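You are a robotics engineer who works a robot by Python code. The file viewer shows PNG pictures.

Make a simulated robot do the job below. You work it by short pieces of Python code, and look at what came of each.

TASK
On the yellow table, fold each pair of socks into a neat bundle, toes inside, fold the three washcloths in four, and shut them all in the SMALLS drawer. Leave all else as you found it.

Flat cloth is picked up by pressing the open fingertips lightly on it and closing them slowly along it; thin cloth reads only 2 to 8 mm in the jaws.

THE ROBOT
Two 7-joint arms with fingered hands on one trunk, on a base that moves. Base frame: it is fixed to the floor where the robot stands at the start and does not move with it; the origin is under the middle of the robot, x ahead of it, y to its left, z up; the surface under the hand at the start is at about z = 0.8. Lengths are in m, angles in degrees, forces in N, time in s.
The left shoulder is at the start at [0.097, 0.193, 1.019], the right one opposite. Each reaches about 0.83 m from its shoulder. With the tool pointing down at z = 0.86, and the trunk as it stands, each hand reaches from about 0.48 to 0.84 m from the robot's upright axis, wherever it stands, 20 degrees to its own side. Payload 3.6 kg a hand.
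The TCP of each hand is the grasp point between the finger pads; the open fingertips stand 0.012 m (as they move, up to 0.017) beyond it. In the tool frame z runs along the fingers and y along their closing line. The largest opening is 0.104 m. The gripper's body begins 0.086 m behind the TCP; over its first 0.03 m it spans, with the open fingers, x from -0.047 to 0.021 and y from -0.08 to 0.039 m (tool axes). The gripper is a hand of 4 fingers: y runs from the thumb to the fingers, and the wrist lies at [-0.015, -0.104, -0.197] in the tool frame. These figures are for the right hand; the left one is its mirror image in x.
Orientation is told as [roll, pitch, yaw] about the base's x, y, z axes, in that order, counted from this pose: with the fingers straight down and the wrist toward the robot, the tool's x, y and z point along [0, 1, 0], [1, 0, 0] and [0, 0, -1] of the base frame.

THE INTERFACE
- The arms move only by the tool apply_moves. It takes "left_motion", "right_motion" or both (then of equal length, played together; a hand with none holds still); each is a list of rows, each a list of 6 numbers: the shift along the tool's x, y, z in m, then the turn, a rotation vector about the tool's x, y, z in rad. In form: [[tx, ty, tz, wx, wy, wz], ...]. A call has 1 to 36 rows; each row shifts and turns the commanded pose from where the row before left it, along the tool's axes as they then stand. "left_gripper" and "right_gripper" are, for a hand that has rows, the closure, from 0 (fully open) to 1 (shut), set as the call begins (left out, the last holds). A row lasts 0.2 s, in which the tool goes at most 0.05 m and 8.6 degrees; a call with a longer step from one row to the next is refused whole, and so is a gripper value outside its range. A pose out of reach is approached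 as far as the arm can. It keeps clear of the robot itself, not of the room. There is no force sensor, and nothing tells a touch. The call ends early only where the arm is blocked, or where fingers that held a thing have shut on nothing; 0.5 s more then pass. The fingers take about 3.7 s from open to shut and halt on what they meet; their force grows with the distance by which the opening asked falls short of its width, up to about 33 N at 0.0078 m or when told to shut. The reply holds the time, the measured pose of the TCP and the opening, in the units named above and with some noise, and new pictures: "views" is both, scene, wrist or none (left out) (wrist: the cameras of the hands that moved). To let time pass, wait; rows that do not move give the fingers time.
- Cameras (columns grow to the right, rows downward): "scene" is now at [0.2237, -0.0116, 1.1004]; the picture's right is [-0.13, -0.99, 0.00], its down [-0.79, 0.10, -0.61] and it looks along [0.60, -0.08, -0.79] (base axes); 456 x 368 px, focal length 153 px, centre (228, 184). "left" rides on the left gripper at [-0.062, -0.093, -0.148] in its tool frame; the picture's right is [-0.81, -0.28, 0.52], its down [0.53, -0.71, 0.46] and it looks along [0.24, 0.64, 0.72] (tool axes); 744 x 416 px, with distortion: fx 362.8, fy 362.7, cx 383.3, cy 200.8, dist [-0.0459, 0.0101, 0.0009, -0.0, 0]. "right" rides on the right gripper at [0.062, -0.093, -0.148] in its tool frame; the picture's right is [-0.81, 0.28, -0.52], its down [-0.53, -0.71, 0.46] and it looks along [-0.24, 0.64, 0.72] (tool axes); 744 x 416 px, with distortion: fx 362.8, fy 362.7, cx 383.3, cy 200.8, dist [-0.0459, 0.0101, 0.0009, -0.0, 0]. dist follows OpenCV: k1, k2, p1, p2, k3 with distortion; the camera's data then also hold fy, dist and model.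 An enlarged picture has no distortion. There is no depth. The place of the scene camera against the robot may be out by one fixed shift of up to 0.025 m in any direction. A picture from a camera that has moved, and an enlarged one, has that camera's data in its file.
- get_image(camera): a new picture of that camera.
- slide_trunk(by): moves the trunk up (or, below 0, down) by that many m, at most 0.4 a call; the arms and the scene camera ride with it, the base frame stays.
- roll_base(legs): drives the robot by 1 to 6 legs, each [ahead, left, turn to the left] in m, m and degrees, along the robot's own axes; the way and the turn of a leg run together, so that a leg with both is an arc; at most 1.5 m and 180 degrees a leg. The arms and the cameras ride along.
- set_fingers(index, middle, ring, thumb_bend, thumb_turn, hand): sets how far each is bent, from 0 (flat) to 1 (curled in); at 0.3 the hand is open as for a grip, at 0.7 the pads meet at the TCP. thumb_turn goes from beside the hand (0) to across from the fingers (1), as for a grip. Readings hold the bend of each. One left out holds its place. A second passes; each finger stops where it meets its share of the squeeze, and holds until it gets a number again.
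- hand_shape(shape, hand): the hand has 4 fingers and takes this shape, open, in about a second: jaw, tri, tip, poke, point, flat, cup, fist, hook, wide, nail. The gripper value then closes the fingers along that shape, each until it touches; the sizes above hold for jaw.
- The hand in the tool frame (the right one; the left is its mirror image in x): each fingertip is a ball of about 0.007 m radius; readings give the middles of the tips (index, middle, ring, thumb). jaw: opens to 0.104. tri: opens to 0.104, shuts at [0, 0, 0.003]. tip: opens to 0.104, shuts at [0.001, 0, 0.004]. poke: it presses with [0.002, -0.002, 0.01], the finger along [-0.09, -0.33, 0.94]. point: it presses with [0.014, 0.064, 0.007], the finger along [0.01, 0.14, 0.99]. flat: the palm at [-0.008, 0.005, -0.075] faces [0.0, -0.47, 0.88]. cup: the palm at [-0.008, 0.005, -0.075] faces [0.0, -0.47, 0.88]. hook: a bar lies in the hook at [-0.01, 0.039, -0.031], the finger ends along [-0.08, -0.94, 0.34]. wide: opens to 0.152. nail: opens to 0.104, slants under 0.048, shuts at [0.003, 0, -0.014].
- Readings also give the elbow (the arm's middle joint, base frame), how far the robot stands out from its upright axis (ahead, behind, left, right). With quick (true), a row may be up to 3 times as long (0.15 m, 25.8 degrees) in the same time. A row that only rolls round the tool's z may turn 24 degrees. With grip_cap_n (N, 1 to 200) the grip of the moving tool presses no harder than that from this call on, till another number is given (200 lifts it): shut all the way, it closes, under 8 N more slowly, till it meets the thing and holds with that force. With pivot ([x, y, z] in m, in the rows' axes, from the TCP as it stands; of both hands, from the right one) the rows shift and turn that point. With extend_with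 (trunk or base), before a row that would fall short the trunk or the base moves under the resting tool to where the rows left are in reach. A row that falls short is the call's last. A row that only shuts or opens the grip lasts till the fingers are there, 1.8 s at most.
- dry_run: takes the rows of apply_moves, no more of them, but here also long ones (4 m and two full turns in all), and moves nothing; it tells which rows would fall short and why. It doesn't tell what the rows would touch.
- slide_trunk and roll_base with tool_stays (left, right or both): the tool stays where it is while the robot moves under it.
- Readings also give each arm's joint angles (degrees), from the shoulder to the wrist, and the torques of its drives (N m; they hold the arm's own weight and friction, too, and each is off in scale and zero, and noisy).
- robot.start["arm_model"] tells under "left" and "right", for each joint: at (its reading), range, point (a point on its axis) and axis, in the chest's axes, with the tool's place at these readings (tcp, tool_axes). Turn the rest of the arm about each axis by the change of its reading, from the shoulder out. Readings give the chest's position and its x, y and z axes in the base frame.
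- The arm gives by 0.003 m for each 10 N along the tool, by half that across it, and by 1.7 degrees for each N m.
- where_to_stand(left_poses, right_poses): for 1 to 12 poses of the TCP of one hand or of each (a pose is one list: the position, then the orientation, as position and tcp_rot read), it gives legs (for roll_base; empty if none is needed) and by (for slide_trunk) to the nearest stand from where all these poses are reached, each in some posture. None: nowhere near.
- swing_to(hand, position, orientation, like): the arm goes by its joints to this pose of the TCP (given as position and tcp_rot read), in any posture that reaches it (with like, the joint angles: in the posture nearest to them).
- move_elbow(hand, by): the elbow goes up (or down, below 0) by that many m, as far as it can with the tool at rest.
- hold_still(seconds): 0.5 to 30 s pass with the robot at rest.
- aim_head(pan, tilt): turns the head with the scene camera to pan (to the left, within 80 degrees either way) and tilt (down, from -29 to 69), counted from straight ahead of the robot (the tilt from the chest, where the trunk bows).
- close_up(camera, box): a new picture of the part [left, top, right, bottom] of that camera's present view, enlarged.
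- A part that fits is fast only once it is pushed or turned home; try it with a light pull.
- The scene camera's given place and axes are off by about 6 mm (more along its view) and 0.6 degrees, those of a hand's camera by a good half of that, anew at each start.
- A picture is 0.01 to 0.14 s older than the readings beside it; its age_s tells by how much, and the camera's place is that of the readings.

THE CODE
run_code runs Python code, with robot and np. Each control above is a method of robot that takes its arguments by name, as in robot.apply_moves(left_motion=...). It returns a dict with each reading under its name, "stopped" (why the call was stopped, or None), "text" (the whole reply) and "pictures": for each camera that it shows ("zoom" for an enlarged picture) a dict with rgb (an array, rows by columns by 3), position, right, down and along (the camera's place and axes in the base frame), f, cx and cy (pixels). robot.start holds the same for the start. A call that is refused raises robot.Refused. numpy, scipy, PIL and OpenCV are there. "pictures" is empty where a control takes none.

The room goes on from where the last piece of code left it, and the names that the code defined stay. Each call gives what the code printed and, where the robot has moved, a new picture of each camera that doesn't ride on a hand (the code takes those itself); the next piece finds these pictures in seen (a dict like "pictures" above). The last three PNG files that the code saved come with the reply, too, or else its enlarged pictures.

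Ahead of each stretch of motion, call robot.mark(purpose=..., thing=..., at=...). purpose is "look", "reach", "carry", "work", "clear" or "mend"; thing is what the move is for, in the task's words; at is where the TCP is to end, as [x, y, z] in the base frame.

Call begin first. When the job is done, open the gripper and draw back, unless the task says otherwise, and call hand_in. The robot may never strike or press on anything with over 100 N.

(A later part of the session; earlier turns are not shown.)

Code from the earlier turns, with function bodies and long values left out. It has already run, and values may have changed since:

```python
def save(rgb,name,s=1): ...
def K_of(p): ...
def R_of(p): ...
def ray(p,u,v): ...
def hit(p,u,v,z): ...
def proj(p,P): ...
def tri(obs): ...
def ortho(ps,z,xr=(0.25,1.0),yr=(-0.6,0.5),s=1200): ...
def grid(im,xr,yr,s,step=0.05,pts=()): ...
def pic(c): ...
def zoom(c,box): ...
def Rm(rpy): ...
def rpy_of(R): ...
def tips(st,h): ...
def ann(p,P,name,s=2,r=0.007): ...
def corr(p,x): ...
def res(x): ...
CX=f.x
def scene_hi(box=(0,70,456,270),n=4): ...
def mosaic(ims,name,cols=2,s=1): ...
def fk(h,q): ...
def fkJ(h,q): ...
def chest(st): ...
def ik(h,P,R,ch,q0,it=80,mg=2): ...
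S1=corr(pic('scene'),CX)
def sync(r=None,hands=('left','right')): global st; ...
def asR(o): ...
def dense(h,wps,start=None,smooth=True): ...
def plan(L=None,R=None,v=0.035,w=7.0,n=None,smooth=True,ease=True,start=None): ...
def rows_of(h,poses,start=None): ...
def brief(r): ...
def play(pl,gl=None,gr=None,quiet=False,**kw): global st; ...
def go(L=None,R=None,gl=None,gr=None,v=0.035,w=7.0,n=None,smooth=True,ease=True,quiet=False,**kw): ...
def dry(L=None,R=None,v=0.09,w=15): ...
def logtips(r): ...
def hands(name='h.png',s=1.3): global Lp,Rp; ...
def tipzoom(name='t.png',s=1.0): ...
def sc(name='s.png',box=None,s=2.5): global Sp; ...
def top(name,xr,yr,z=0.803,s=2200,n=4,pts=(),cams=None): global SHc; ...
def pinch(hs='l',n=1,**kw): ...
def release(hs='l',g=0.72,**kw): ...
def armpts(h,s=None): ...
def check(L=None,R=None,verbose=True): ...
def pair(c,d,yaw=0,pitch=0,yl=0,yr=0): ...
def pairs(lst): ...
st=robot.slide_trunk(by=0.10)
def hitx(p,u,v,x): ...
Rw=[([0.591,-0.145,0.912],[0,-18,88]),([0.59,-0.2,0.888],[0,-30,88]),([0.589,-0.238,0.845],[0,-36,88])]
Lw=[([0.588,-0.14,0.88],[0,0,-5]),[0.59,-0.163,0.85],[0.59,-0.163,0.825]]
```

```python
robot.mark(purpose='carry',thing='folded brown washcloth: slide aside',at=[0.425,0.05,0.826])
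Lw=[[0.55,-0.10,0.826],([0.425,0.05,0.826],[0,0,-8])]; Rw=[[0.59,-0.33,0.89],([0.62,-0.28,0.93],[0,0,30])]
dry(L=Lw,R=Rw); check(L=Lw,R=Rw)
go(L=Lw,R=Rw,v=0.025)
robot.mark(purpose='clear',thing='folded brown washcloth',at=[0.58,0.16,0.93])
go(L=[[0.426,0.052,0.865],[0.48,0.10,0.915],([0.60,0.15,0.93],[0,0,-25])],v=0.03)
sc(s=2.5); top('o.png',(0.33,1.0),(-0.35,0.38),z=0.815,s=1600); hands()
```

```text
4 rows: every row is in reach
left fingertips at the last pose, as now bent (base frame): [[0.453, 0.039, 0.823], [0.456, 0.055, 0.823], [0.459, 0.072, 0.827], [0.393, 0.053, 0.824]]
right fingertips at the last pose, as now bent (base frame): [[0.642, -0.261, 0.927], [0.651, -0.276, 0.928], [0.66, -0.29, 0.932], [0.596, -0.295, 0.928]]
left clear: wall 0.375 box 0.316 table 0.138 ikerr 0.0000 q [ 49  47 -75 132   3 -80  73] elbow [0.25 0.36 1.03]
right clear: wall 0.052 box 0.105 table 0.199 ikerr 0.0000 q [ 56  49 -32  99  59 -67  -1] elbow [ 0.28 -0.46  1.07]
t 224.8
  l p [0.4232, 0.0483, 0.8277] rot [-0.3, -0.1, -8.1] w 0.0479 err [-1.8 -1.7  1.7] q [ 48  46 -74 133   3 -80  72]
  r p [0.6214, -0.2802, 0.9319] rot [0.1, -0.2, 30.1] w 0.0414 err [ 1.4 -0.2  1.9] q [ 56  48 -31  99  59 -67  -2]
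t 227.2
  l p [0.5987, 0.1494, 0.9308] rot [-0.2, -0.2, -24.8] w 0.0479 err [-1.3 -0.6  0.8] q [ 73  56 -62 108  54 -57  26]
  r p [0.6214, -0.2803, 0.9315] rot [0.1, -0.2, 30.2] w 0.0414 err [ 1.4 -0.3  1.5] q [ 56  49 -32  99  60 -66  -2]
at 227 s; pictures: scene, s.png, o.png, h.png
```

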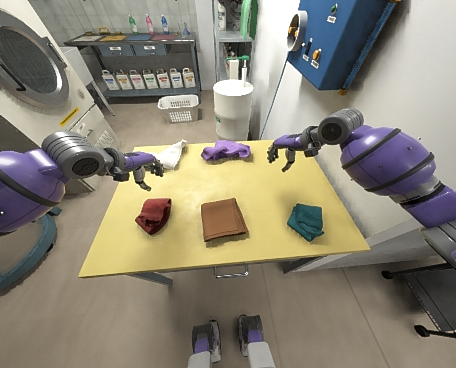

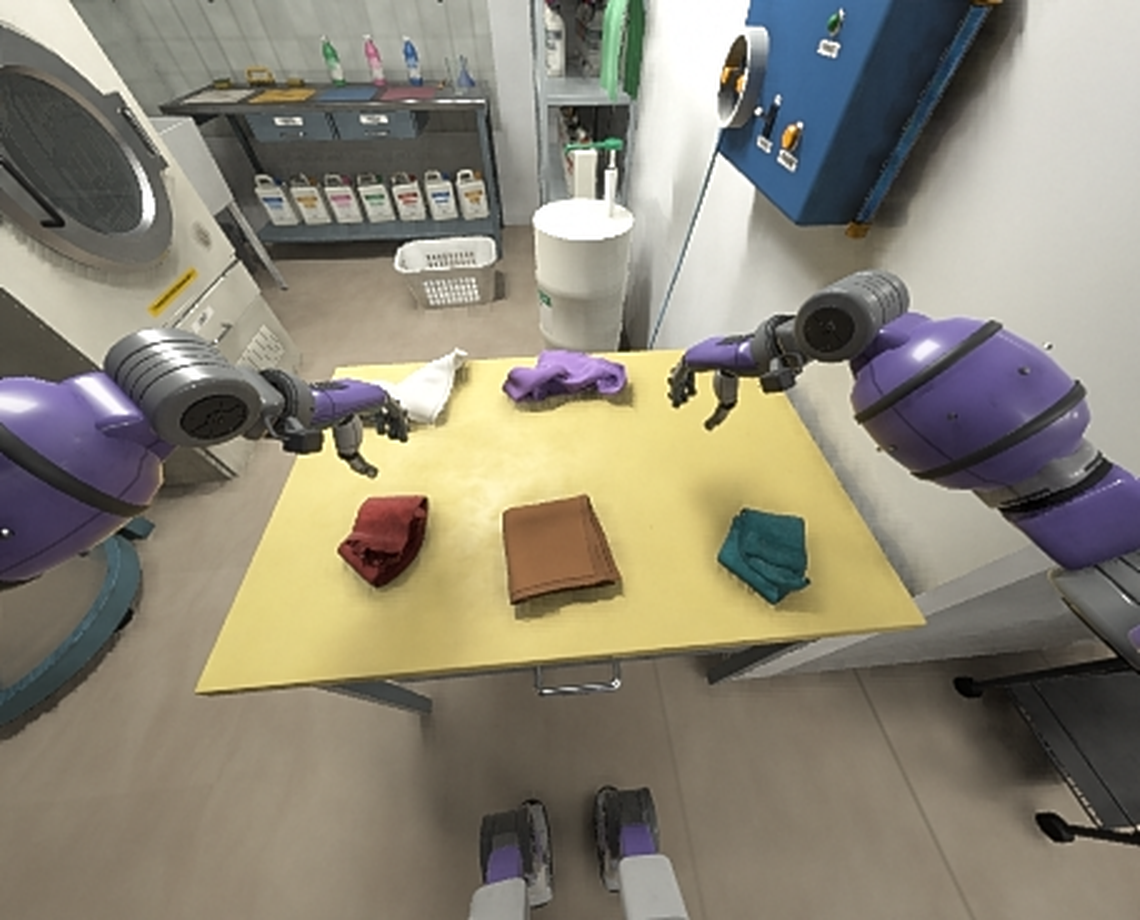

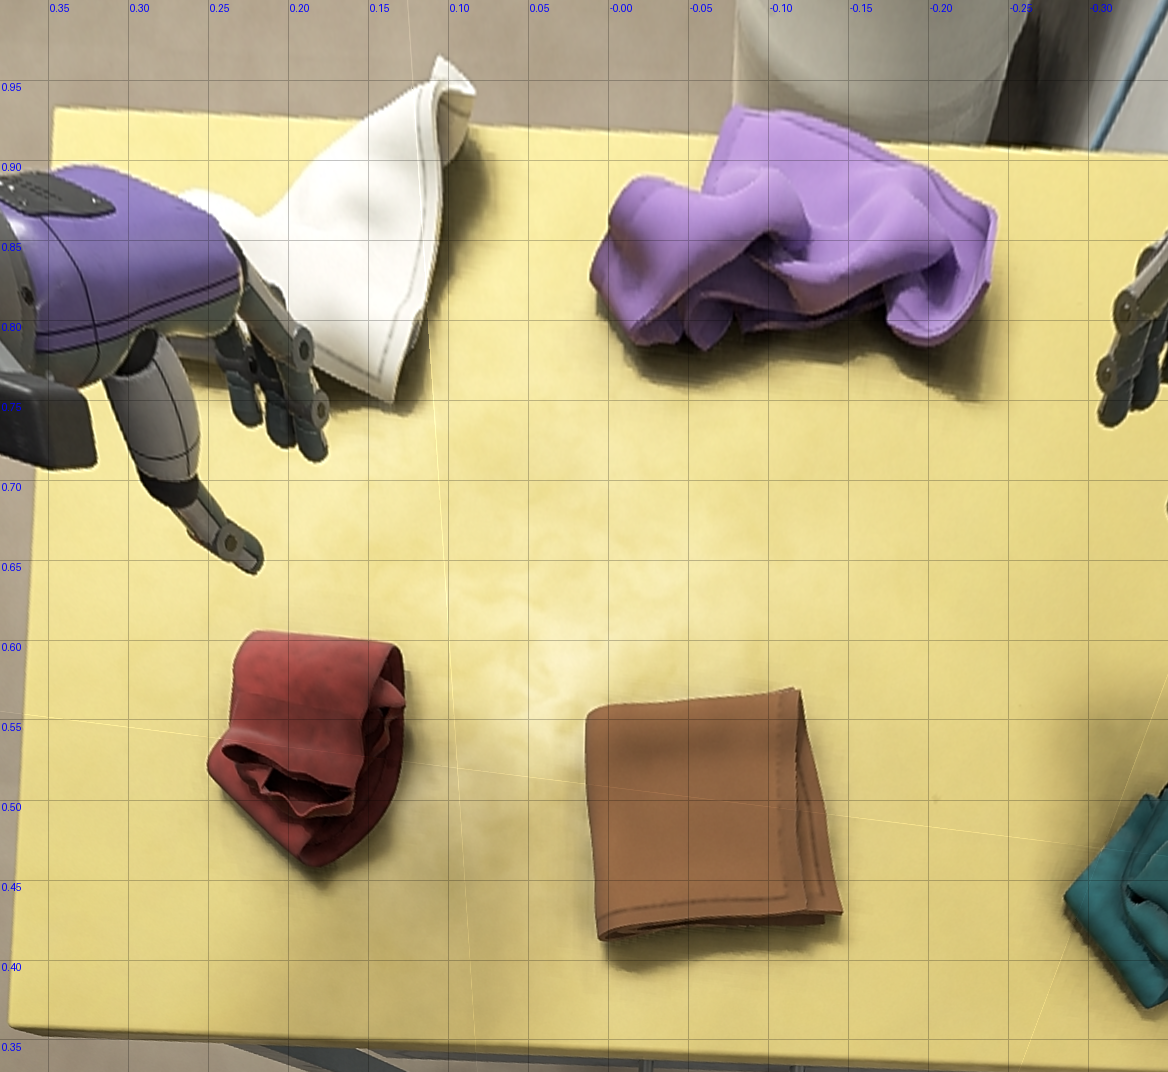

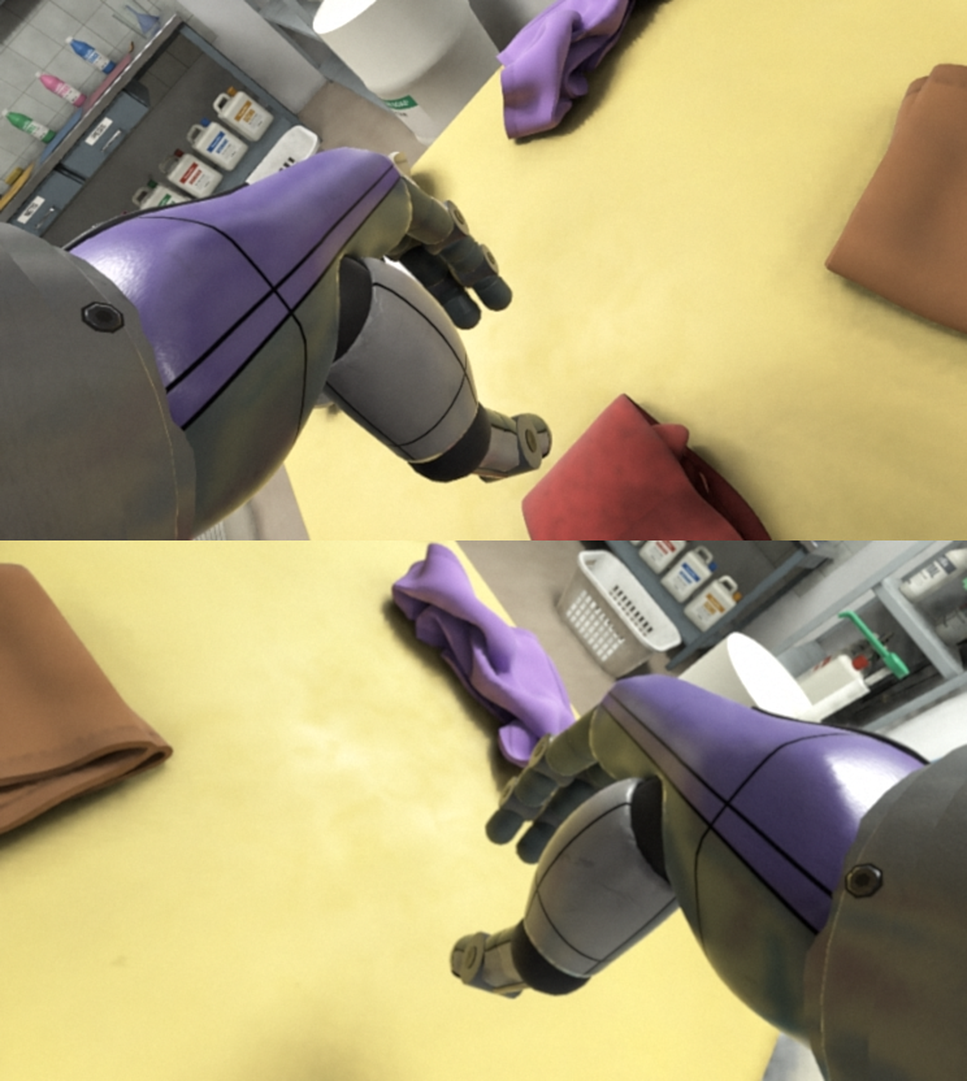

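```python
robot.mark(purpose='reach',thing='purple washcloth',at=[0.74,-0.26,0.93])
st=robot.roll_base(legs=[[0.11,0.02,0]]); sync(st); brief(st); print(st['robot x, y, heading'],st['right_elbow'])
def zp(c,P,r):
    p=pic(c)
    if c=='scene': p=corr(p,CX)
    u,v=proj(p,P); d=np.dot(np.array(P)-p['position'],p['along']); h,w=p['rgb'].shape[:2]
    a=max(r*p['f']/d,w/14); b=a*h/w
    u=np.clip(u,a,w-a) if a<w/2 else w/2; v=np.clip(v,b,h-b) if b<h/2 else h/2
    z=zoom(c,[max(0,u-a),max(0,v-b),min(w,u+a),min(h,v+b)])
    return corr(z,CX) if c=='scene' else z
ZS=zp('scene',[0.86,-0.12,0.82],0.17); ZL=zp('left',[0.86,-0.12,0.82],0.2); ZR=zp('right',[0.86,-0.12,0.82],0.2)
save(ZS['rgb'],'a.png',2.5); save(ZL['rgb'],'b.png',1.5); save(ZR['rgb'],'c.png',1.5)
```

```text
t 228.9
  l p [0.7068, 0.1706, 0.9311] rot [-0.1, -0.2, -24.7] w 0.0479 err [0. 0. 0.] q [ 73  56 -62 108  54 -57  26]
  r p [0.7302, -0.2593, 0.9316] rot [0.1, -0.2, 30.3] w 0.0414 err [0. 0. 0.] q [ 56  49 -32  99  60 -66  -2]
[0.1892, -0.0198, -0.0] [0.387, -0.439, 1.076]
at 229 s; pictures: scene, a.png, b.png, c.png
```

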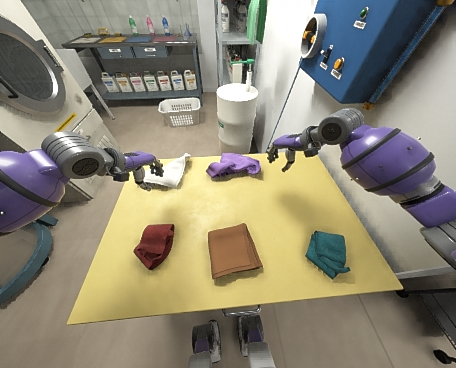

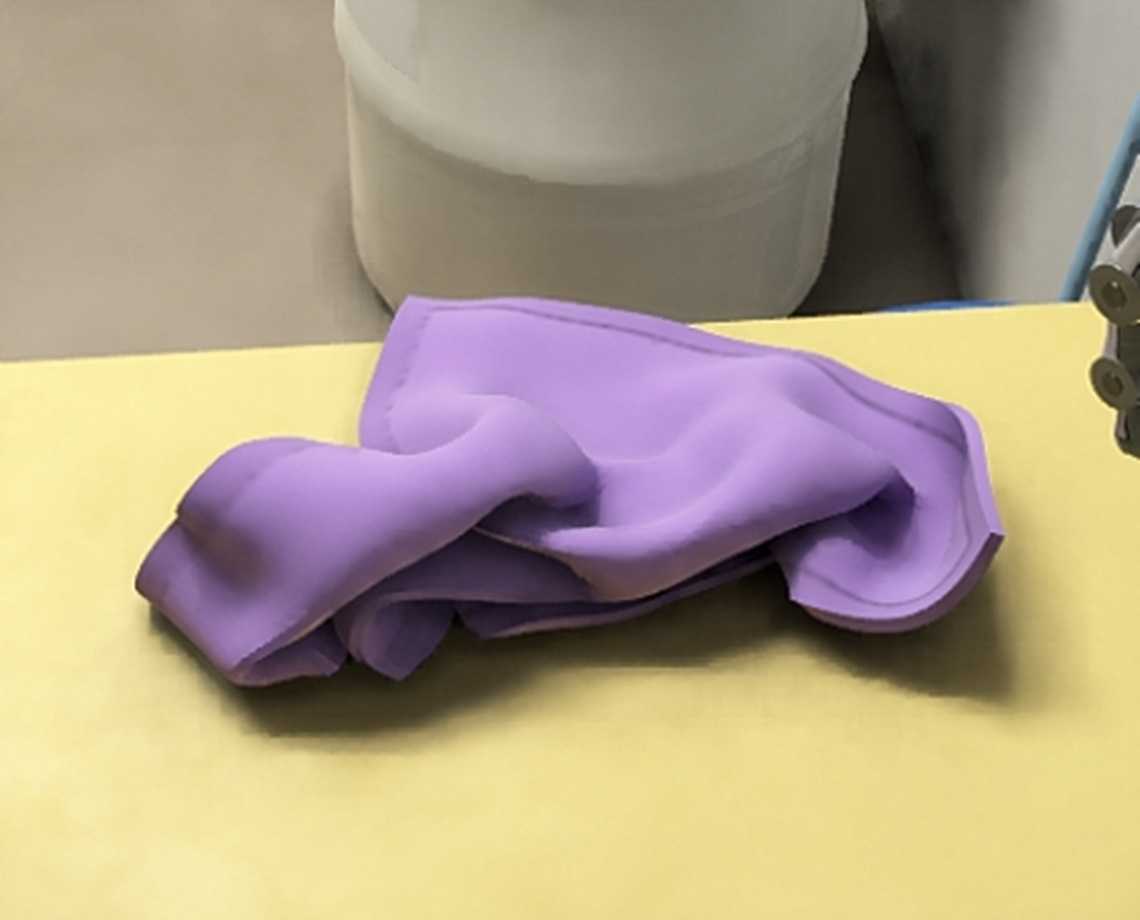

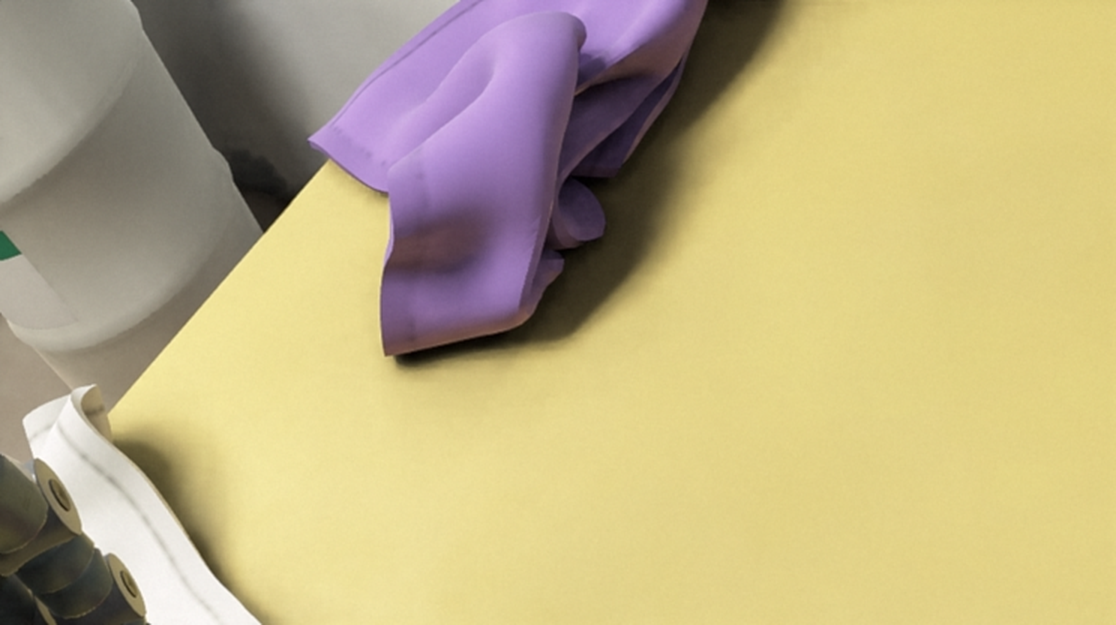

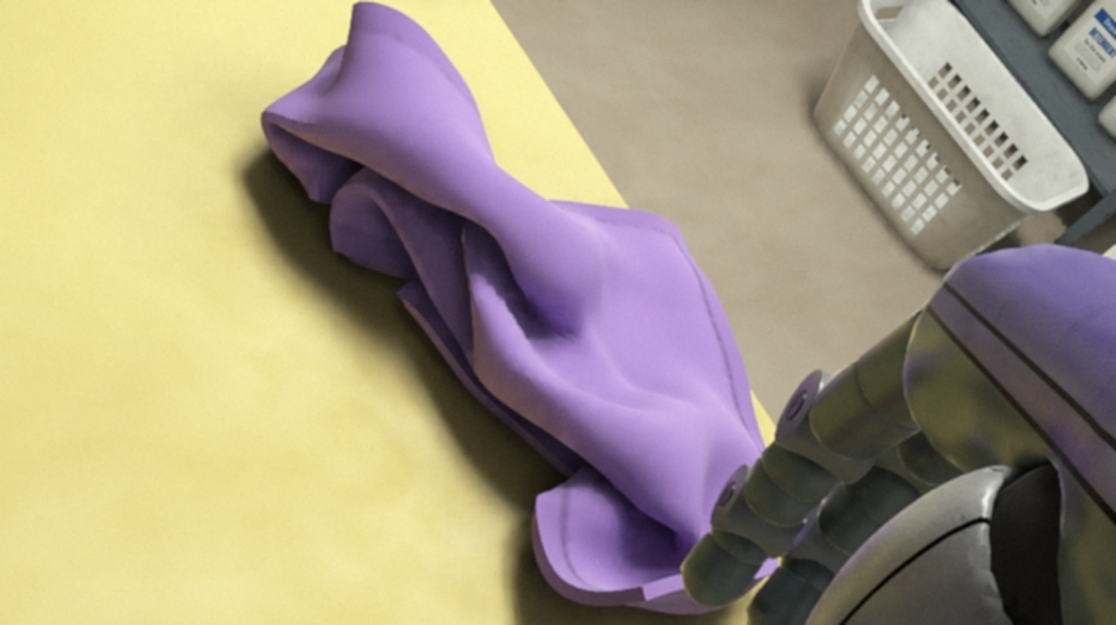

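```python
def T(*obs):
    X,e=tri([(p,u/s,v/s) for p,s,u,v in obs]); return X.round(3),np.round(np.array(e)*1000,1)
print('A',T((ZS,2.5,408,296),(ZL,1.5,308,138)))
print('B',T((ZS,2.5,998,535),(ZR,1.5,645,592)))
print('hem near',T((ZS,2.5,793,600),(ZR,1.5,537,496)))
print('left end',T((ZS,2.5,137,585),(ZL,1.5,386,354)))
print('low c',T((ZS,2.5,480,637),(ZR,1.5,398,295),(ZL,1.5,615,175)))
for z in (0.83,0.84,0.85,0.86): print('far rim',hit(ZS,965/2.5,410/2.5,z).round(3))
print('table far edge',hit(ZS,20/2.5,362/2.5,0.799),hit(ZS,1000/2.5,306/2.5,0.799),hit(ZL,200/1.5,308/1.5,0.799),hit(ZR,560/1.5,100/1.5,0.799))
top('o.png',(0.72,1.0),(-0.3,0.38),z=0.81,s=2200,n=5)
save(zoom('scene',[248,152,272,172])['rgb'],'a.png',2)
```

```text
A (array([ 0.967, -0.081,  0.793]), array([1.6, 1.6]))
B (array([ 0.793, -0.227,  0.849]), array([4.1, 4.1]))
hem near (array([ 0.808, -0.177,  0.811]), array([3.6, 3.6]))
left end (array([0.841, 0.012, 0.801]), array([0.1, 0.1]))
low c (array([ 0.814, -0.085,  0.799]), array([3. , 4.6, 2.2]))
far rim [ 0.854 -0.237  0.83 ]
far rim [ 0.844 -0.233  0.84 ]
far rim [ 0.835 -0.229  0.85 ]
far rim [ 0.825 -0.225  0.86 ]
table far edge [0.9421388  0.04586275 0.799     ] [ 0.92923712 -0.27187647  0.799     ] [0.94483127 0.01940634 0.799     ] [ 0.95556022 -0.00207857  0.799     ]
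at 229 s; pictures: o.png, a.png
```

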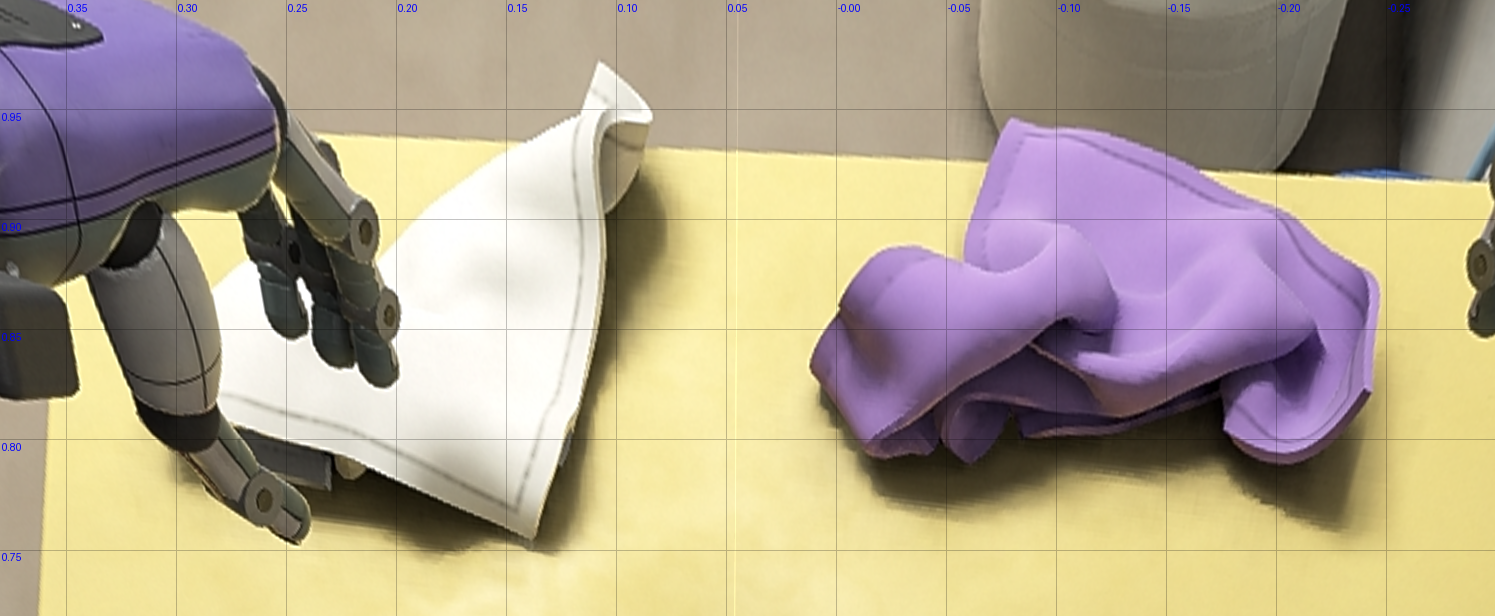

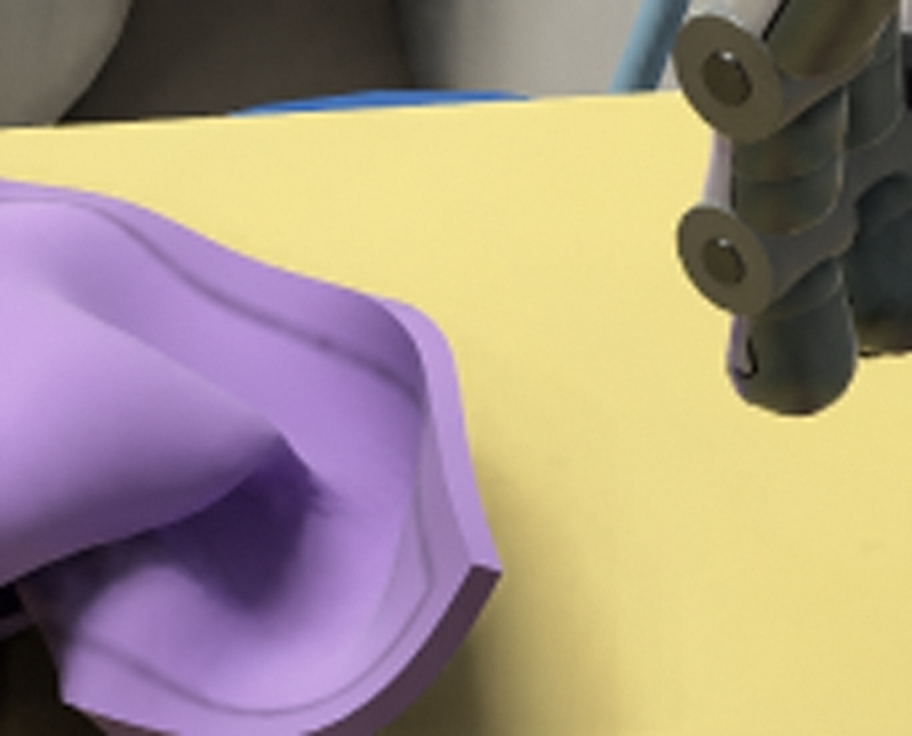

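```python
Sold=Sp
print('box near-bottom-left corner',T((Sold,2.5,802,222),(S1,3,1025,145)))
print('box far-bottom-left',T((Sold,2.5,718,150),(S1,3,895,88)))
print('orange knob',T((Sold,2.5,790,137),(S1,3,1008,20)))
sc('s.png',s=2.5)
print('box corner now',proj(Sp,[0.77,-0.43,1.10])*2.5)
```

```text
box near-bottom-left corner (array([ 0.856, -0.491,  1.076]), array([1.8, 1.8]))
box far-bottom-left (array([ 1.234, -0.495,  1.068]), array([0.4, 0.4]))
orange knob (array([ 0.918, -0.455,  1.166]), array([1.1, 1.1]))
box corner now [860.02975285 272.78659842]
at 229 s; pictures: s.png
```

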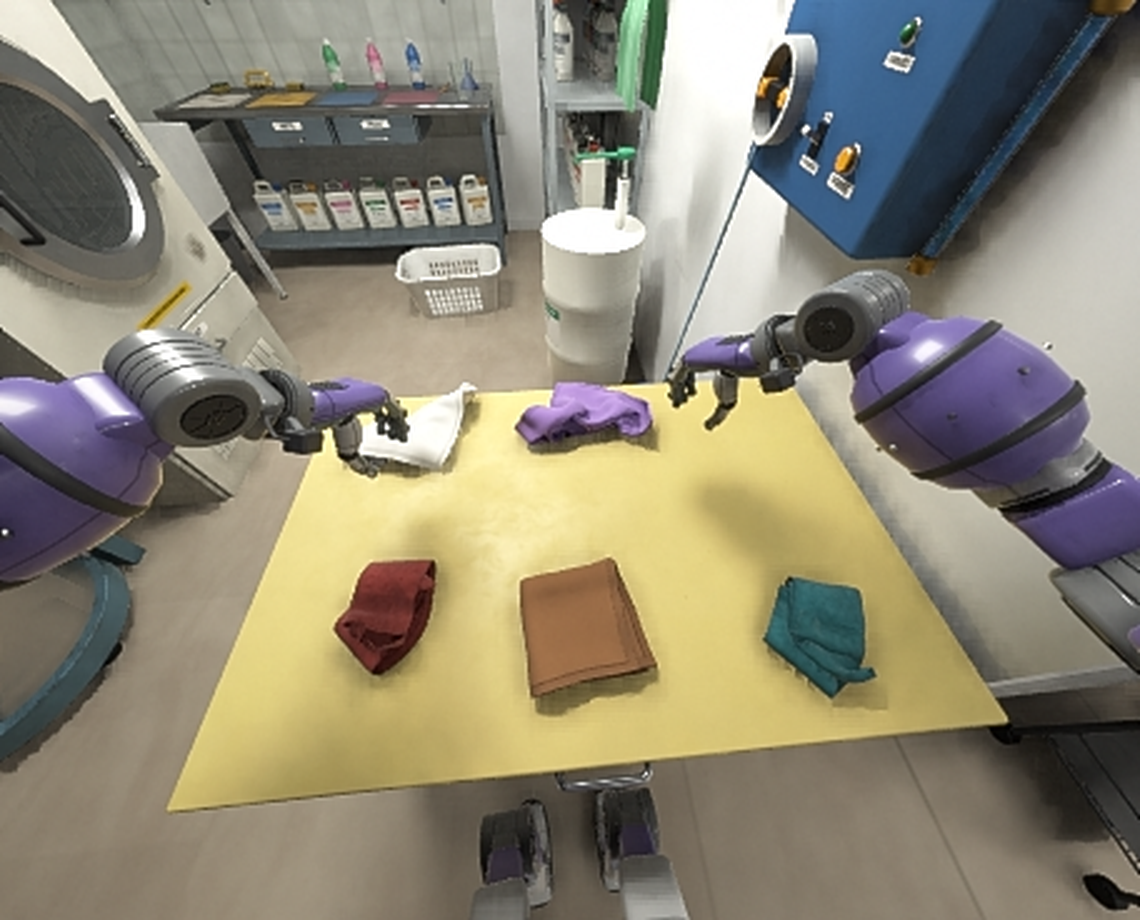

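```python
def check(L=None,R=None,verbose=True):
    pl=plan(L,R,0.03,6,ease=False); ch=chest(st)
    for h,ps in pl.items():
        q=np.array(st[h+'_joint angles']); wall=9; box=9; tab=9; emax=0
        for P,Rr in ps:
            q,e,pts=ik(h,P,Rr,ch,q,it=30); emax=max(emax,e)
            S=np.vstack([np.linspace(pts[2],pts[3],6),np.linspace(pts[3],pts[5],8),np.linspace(pts[5],P,5)])
            wall=min(wall,np.hypot(np.maximum(0,0.30-S[:,0]),np.maximum(0,S[:,1]+0.585)).min()-0.07)
            box=min(box,np.sqrt(np.maximum(0,0.82-S[:,0])**2+np.maximum(0,S[:,1]+0.44)**2+np.maximum(0,1.06-S[:,2])**2).min()-0.07)
            tab=min(tab,np.hypot(np.maximum(0,0.34-S[:14,0]),np.maximum(0,S[:14,2]-0.8)).min()-0.07)
        print(h,'clear: wall %.3f box %.3f table %.3f ikerr %.4f'%(wall,box,tab,emax),'q',q.round().astype(int),'elbow',pts[3].round(2))
GB=np.array([0.809,-0.227,0.835])
Lw=[[0.78,0.06,0.90],([0.832,-0.025,0.875],[0,-3,-10])]; Rw=[[0.78,-0.24,0.905],(GB+[0,0,0.043],[0,0,55])]
check(L=Lw+[[0.832,-0.025,0.826],[0.69,-0.025,0.826]],R=Rw+[GB,GB+[-0.14,0,0]]); dry(L=Lw+[[0.832,-0.025,0.826],[0.69,-0.025,0.826]],R=Rw+[GB,GB+[-0.14,0,0]])
robot.mark(purpose='reach',thing='purple washcloth: raised corner',at=[0.809,-0.227,0.835])
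go(L=Lw,R=Rw,gl=0.7,gr=0.68,v=0.028)
hands()
ann(Rp,[[0.795,-0.228,0.849]]+list(tips(st,'right')-[0,0,0.043]),'a.png')
```

```text
left clear: wall 0.490 box 0.377 table 0.147 ikerr 0.0001 q [ 64  23 -72  98  13 -71  62] elbow [0.45 0.27 1.03]
right clear: wall 0.081 box 0.063 table 0.162 ikerr 0.0001 q [ 46  48 -35  96  71 -58 -33] elbow [ 0.36 -0.43  1.05]
5 rows: every row is in reach
left fingertips at the last pose, as now bent (base frame): [[0.72, -0.036, 0.824], [0.723, -0.019, 0.824], [0.726, -0.003, 0.828], [0.66, -0.019, 0.821]]
right fingertips at the last pose, as now bent (base frame): [[0.68, -0.2, 0.831], [0.694, -0.21, 0.831], [0.709, -0.219, 0.835], [0.653, -0.25, 0.832]]
t 231.3
  l p [0.8326, -0.0248, 0.8751] rot [-0.1, -2.9, -9.8] w 0.0316 err [0.6 0.2 0.1] q [ 79  11 -66  65  28 -59  45]
  r p [0.8101, -0.226, 0.878] rot [-0.2, -0.2, 55.1] w 0.0335 err [1.1 1.  0. ] q [ 72  30 -38  57  74 -67 -50]
at 231 s; pictures: scene, h.png, a.png
```

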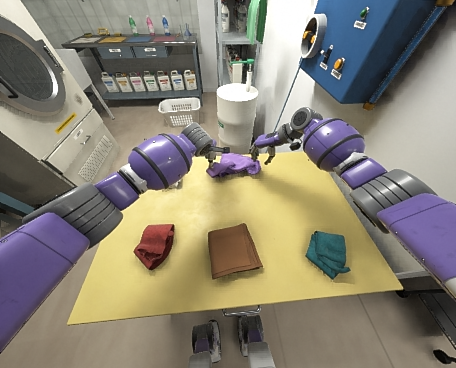

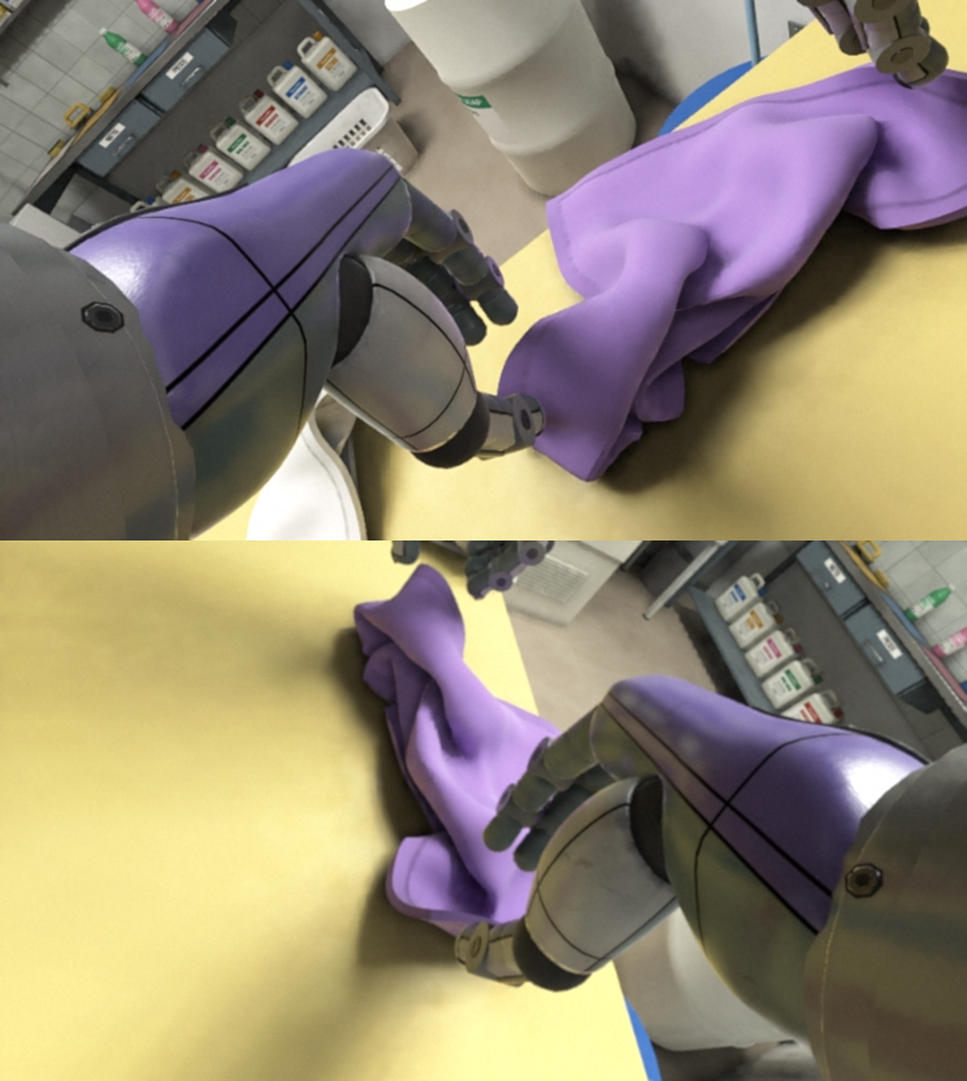

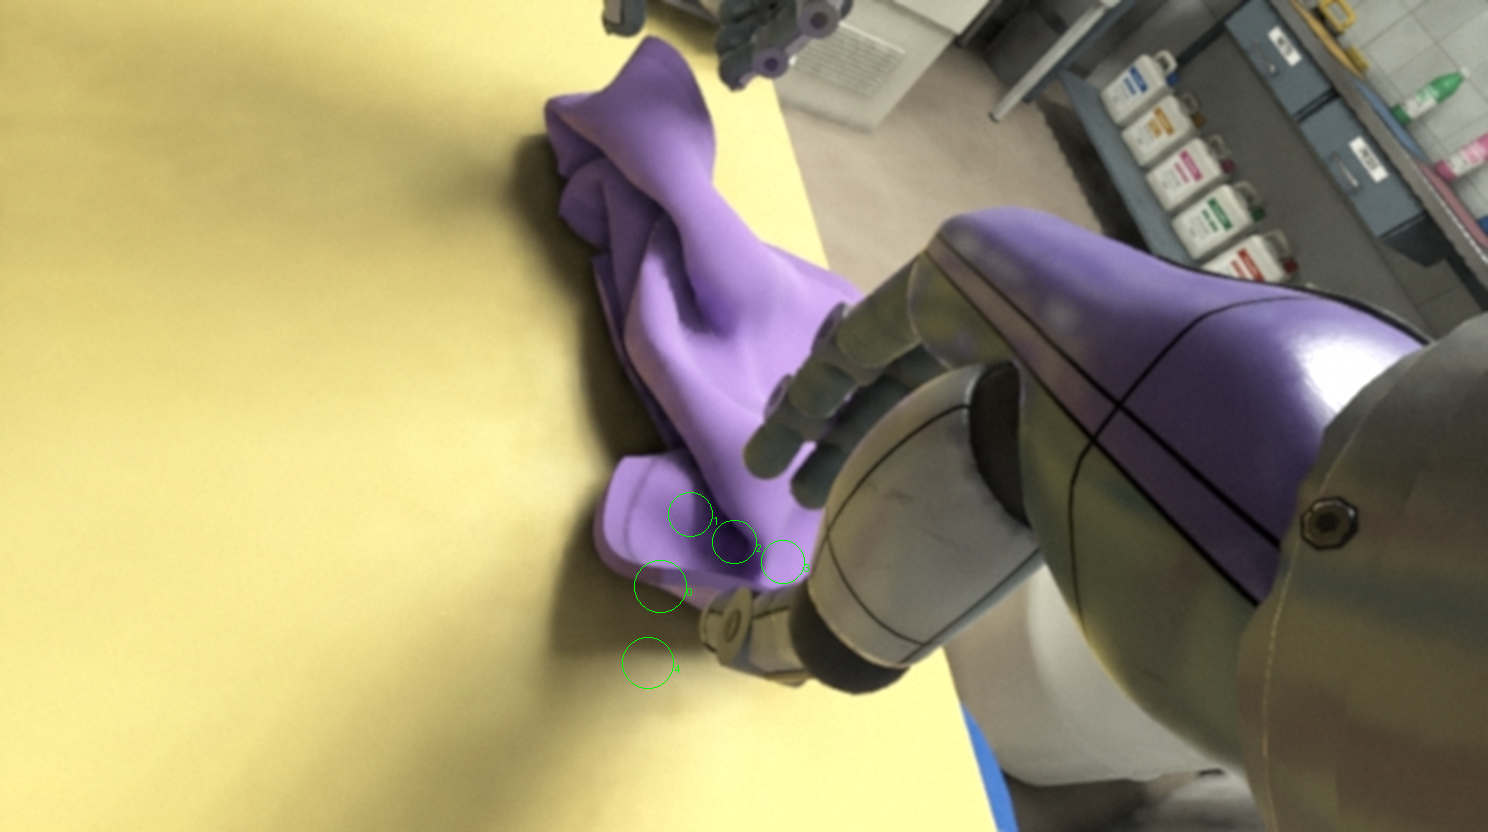

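```python
GB=np.array([0.811,-0.227,0.833])
go(L=[[0.83,-0.033,0.826]],R=[(GB,[0,0,62])],v=0.014); logtips(st)
a=zoom('right',[206,170,506,400])['rgb']
robot.mark(purpose='work',thing='purple washcloth: pinch the corner',at=[0.811,-0.227,0.833])
pinch('r',grip_cap_n=14); print(st['right_fingertips'])
mosaic([a,zoom('right',[206,170,506,400])['rgb'],zoom('left',[444,0,744,200])['rgb'],zp('scene',[0.81,-0.22,0.84],0.07)['rgb']],'t.png')
```

```text
t 232.8
  l p [0.8302, -0.0323, 0.8264] rot [-0.1, -2.9, -9.9] w 0.0321 err [0.2 0.7 0.4] q [ 76   7 -67  57  24 -52  45]
  r p [0.8115, -0.2268, 0.8323] rot [-0.1, -0.1, 62.0] w 0.0335 err [ 0.5  0.2 -0.7] q [ 74  24 -38  39  77 -66 -68]
   l w 0.0321 tips y [ 0.0232  0.0214  0.0225 -0.0235] z [0.0042 0.0043 0.0003 0.0024] bend [0.58, 0.58, 0.58, 0.58, 1.0]
   r w 0.0335 tips y [ 0.0243  0.0239  0.0241 -0.024 ] z [ 0.0042  0.0042 -0.0001  0.0025] bend [0.57, 0.57, 0.57, 0.57, 1.0]
t 235.5
  l p [0.8303, -0.0322, 0.8265] rot [-0.1, -2.9, -9.9] w 0.0322 err [0.3 0.8 0.5] q [ 76   7 -67  57  24 -52  45]
  r p [0.8116, -0.2269, 0.8325] rot [-0.1, -0.1, 62.0] w 0.0000 err [ 0.6  0.1 -0.5] q [ 74  24 -38  39  77 -66 -68]
   l w 0.0322 tips y [ 0.0232  0.0214  0.0225 -0.024 ] z [0.0042 0.0043 0.0003 0.0034] bend [0.58, 0.58, 0.58, 0.58, 1.0]
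   r w 0.0 tips y [ 0.0036  0.0034  0.0006 -0.0121] z [0.0053 0.0055 0.     0.0042] bend [0.69, 0.71, 0.72, 0.7, 1.0]
[[0.0056, 0.0036, 0.0053], [-0.0119, 0.0034, 0.0055], [-0.0281, 0.0006, 0.0], [-0.0009, -0.0121, 0.0042]]
at 235 s; pictures: scene, t.png
```

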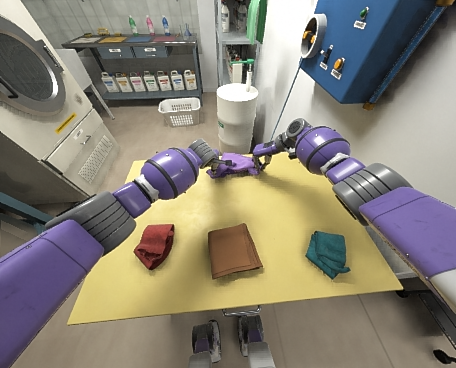

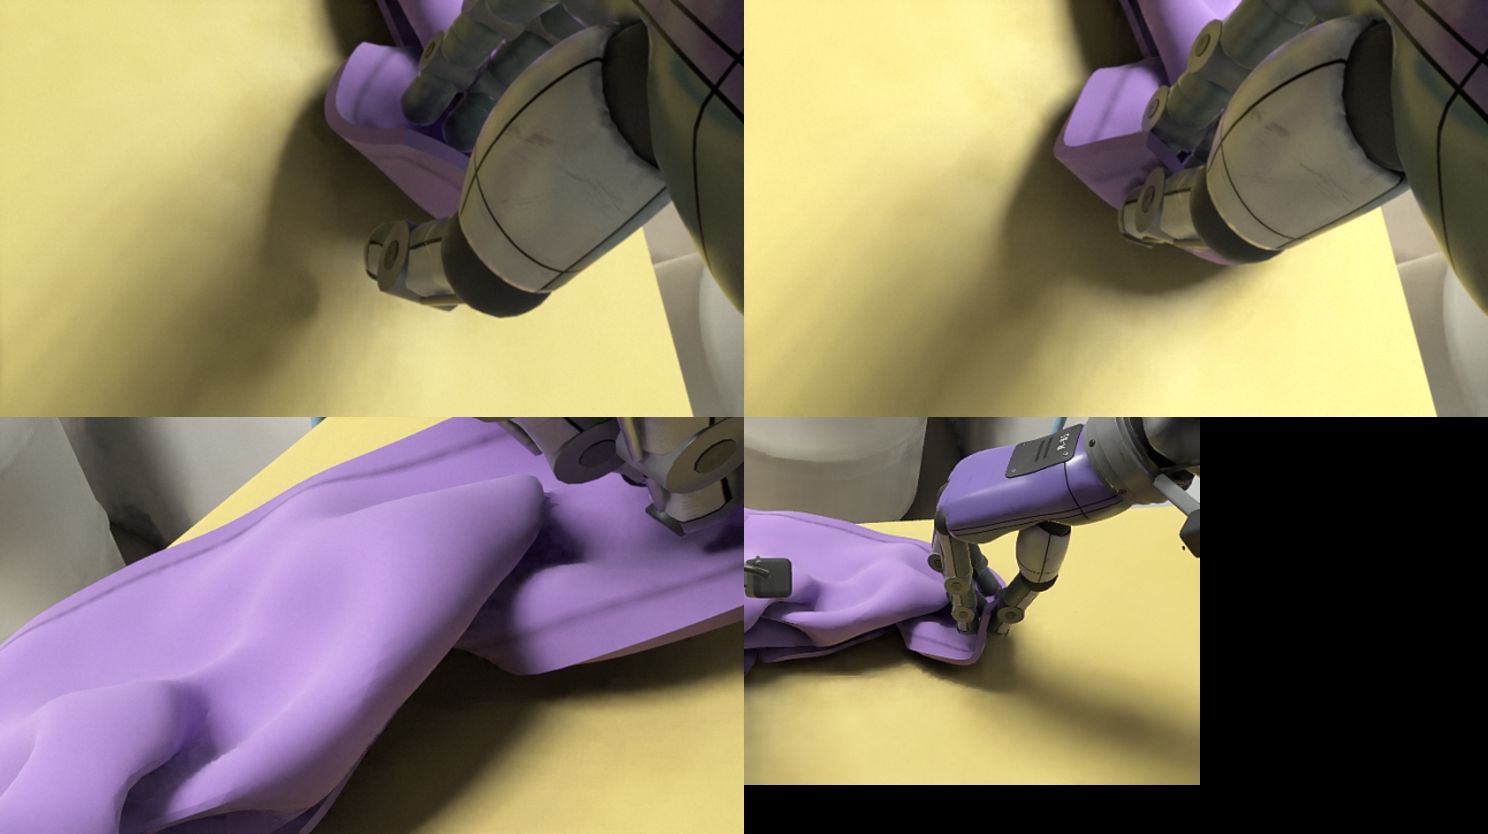

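```python
robot.mark(purpose='carry',thing='purple washcloth: draw it nearer',at=[0.67,-0.23,0.833])
go(L=[[0.825,-0.033,0.822],[0.68,-0.025,0.822]],R=[GB+[-0.005,0,0],(GB+[-0.145,0.0,0.002],[0,0,66])],v=0.022)
robot.mark(purpose='reach',thing='purple washcloth: second corner',at=[0.79,-0.08,0.83])
go(L=[[0.683,-0.022,0.865],([0.73,-0.02,0.895],[0,0,-10])],v=0.025)
hands(); top('o.png',(0.58,0.96),(-0.3,0.1),z=0.805,s=2500,n=5)
```

```text
t 237.5
  l p [0.681, -0.0251, 0.8227] rot [-0.1, -3.0, -9.8] w 0.0324 err [ 1.  -0.1  0.7] q [ 62  23 -72 100  11 -72  63]
  r p [0.6665, -0.227, 0.8348] rot [-0.1, 0.0, 66.0] w 0.0000 err [ 0.5  0.  -0.2] q [ 48  46 -35  91  78 -63 -47]
t 239.2
  l p [0.7305, -0.0196, 0.8947] rot [0.1, -0.1, -9.8] w 0.0316 err [ 0.5  0.4 -0.3] q [ 72  21 -66  96  25 -78  54]
  r p [0.6667, -0.227, 0.8348] rot [-0.1, 0.0, 66.0] w 0.0000 err [ 0.7  0.  -0.2] q [ 48  47 -35  92  78 -64 -47]
at 239 s; pictures: scene, h.png, o.png
```

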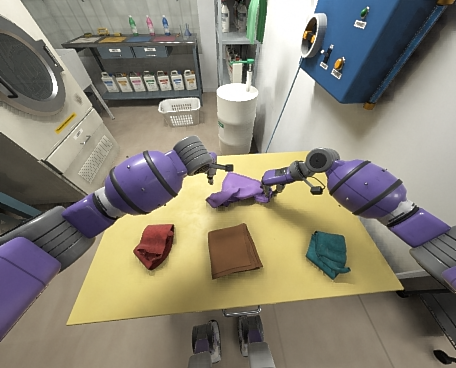

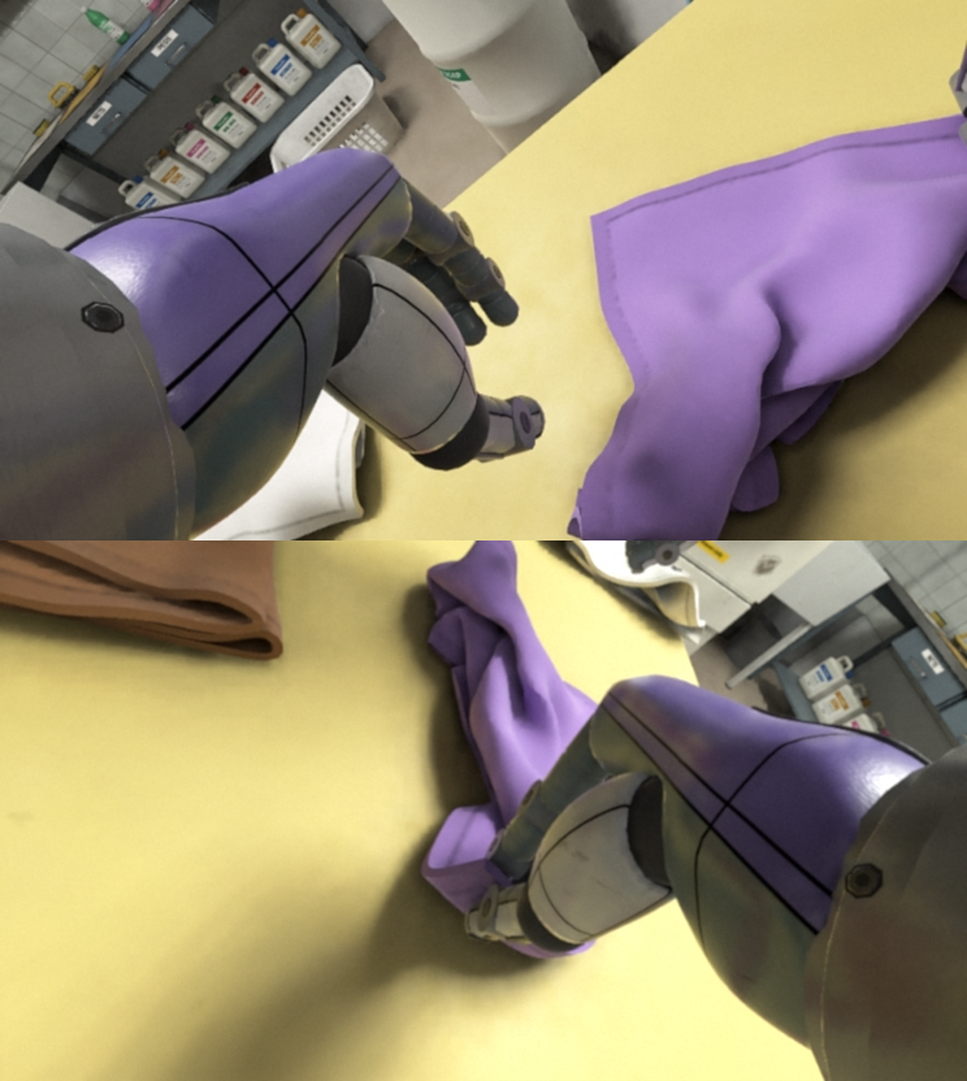

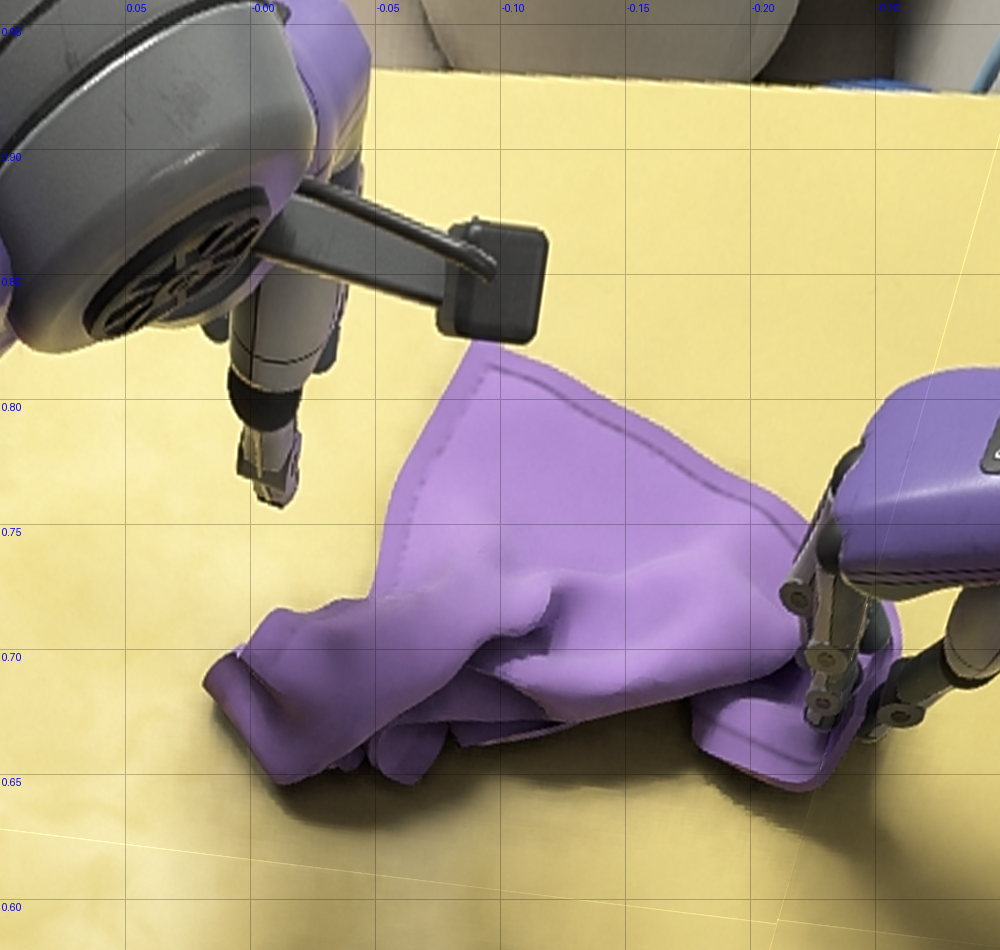

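```python
print(hit(Lp,591/1.3,217/1.3,0.803))
GA=np.array([0.789,-0.099,0.8])
Lw=[([0.775,-0.08,0.865],[0,1.5,-25]),(GA+[0,0,0.04],[0,1.5,-29]),GA+[0,0,0.012]]
dry(L=Lw)
go(L=Lw,gl=0.6,v=0.02); logtips(st)
a=zoom('left',[260,170,560,400])['rgb']
robot.mark(purpose='work',thing='purple washcloth: pinch the second corner',at=[0.789,-0.099,0.812])
pinch('l',grip_cap_n=14); print(st['left_fingertips'])
mosaic([a,zoom('left',[260,170,560,400])['rgb']],'t.png')
```

```text
[ 0.8296394  -0.08853879  0.803     ]
2 rows: every row is in reach
left fingertips at the last pose, as now bent (base frame): [[0.806, -0.115, 0.807], [0.814, -0.1, 0.807], [0.823, -0.085, 0.811], [0.768, -0.087, 0.81]]
t 241.3
  l p [0.7904, -0.0996, 0.8151] rot [0.0, 1.1, -29.0] w 0.0409 err [ 1.4 -0.6  3.1] q [ 77   2 -70  54  38 -49  25]
  r p [0.6662, -0.2268, 0.8349] rot [-0.1, 0.0, 66.0] w 0.0000 err [ 0.2  0.2 -0.1] q [ 48  46 -35  91  78 -64 -47]
   l w 0.0409 tips y [ 0.0272  0.0271  0.0286 -0.029 ] z [0.004  0.0032 0.0003 0.0027] bend [0.55, 0.55, 0.54, 0.54, 1.0]
   r w 0.0 tips y [ 0.0042  0.0034  0.0006 -0.0125] z [0.004  0.0055 0.     0.0048] bend [0.69, 0.7, 0.72, 0.7, 1.0]
t 244.1
  l p [0.79, -0.1002, 0.8155] rot [0.0, 1.2, -29.0] w 0.0000 err [ 1.  -1.2  3.5] q [ 77   2 -70  54  38 -49  25]
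  r p [0.6663, -0.227, 0.8349] rot [-0.1, -0.1, 66.0] w 0.0000 err [ 0.3  0.  -0.1] q [ 48  46 -35  91  78 -64 -47]
   l w 0.0 tips y [ 0.006   0.0086 -0.0008 -0.01  ] z [0.0057 0.005  0.0012 0.0037] bend [0.69, 0.69, 0.72, 0.7, 1.0]
   r w 0.0 tips y [ 0.0042  0.0034  0.0006 -0.0125] z [0.004  0.0055 0.     0.0048] bend [0.69, 0.7, 0.72, 0.7, 1.0]
[[-0.0067, 0.006, 0.0057], [0.011, 0.0086, 0.005], [0.0279, -0.0008, 0.0012], [0.0, -0.01, 0.0037]]
at 244 s; pictures: scene, t.png
```

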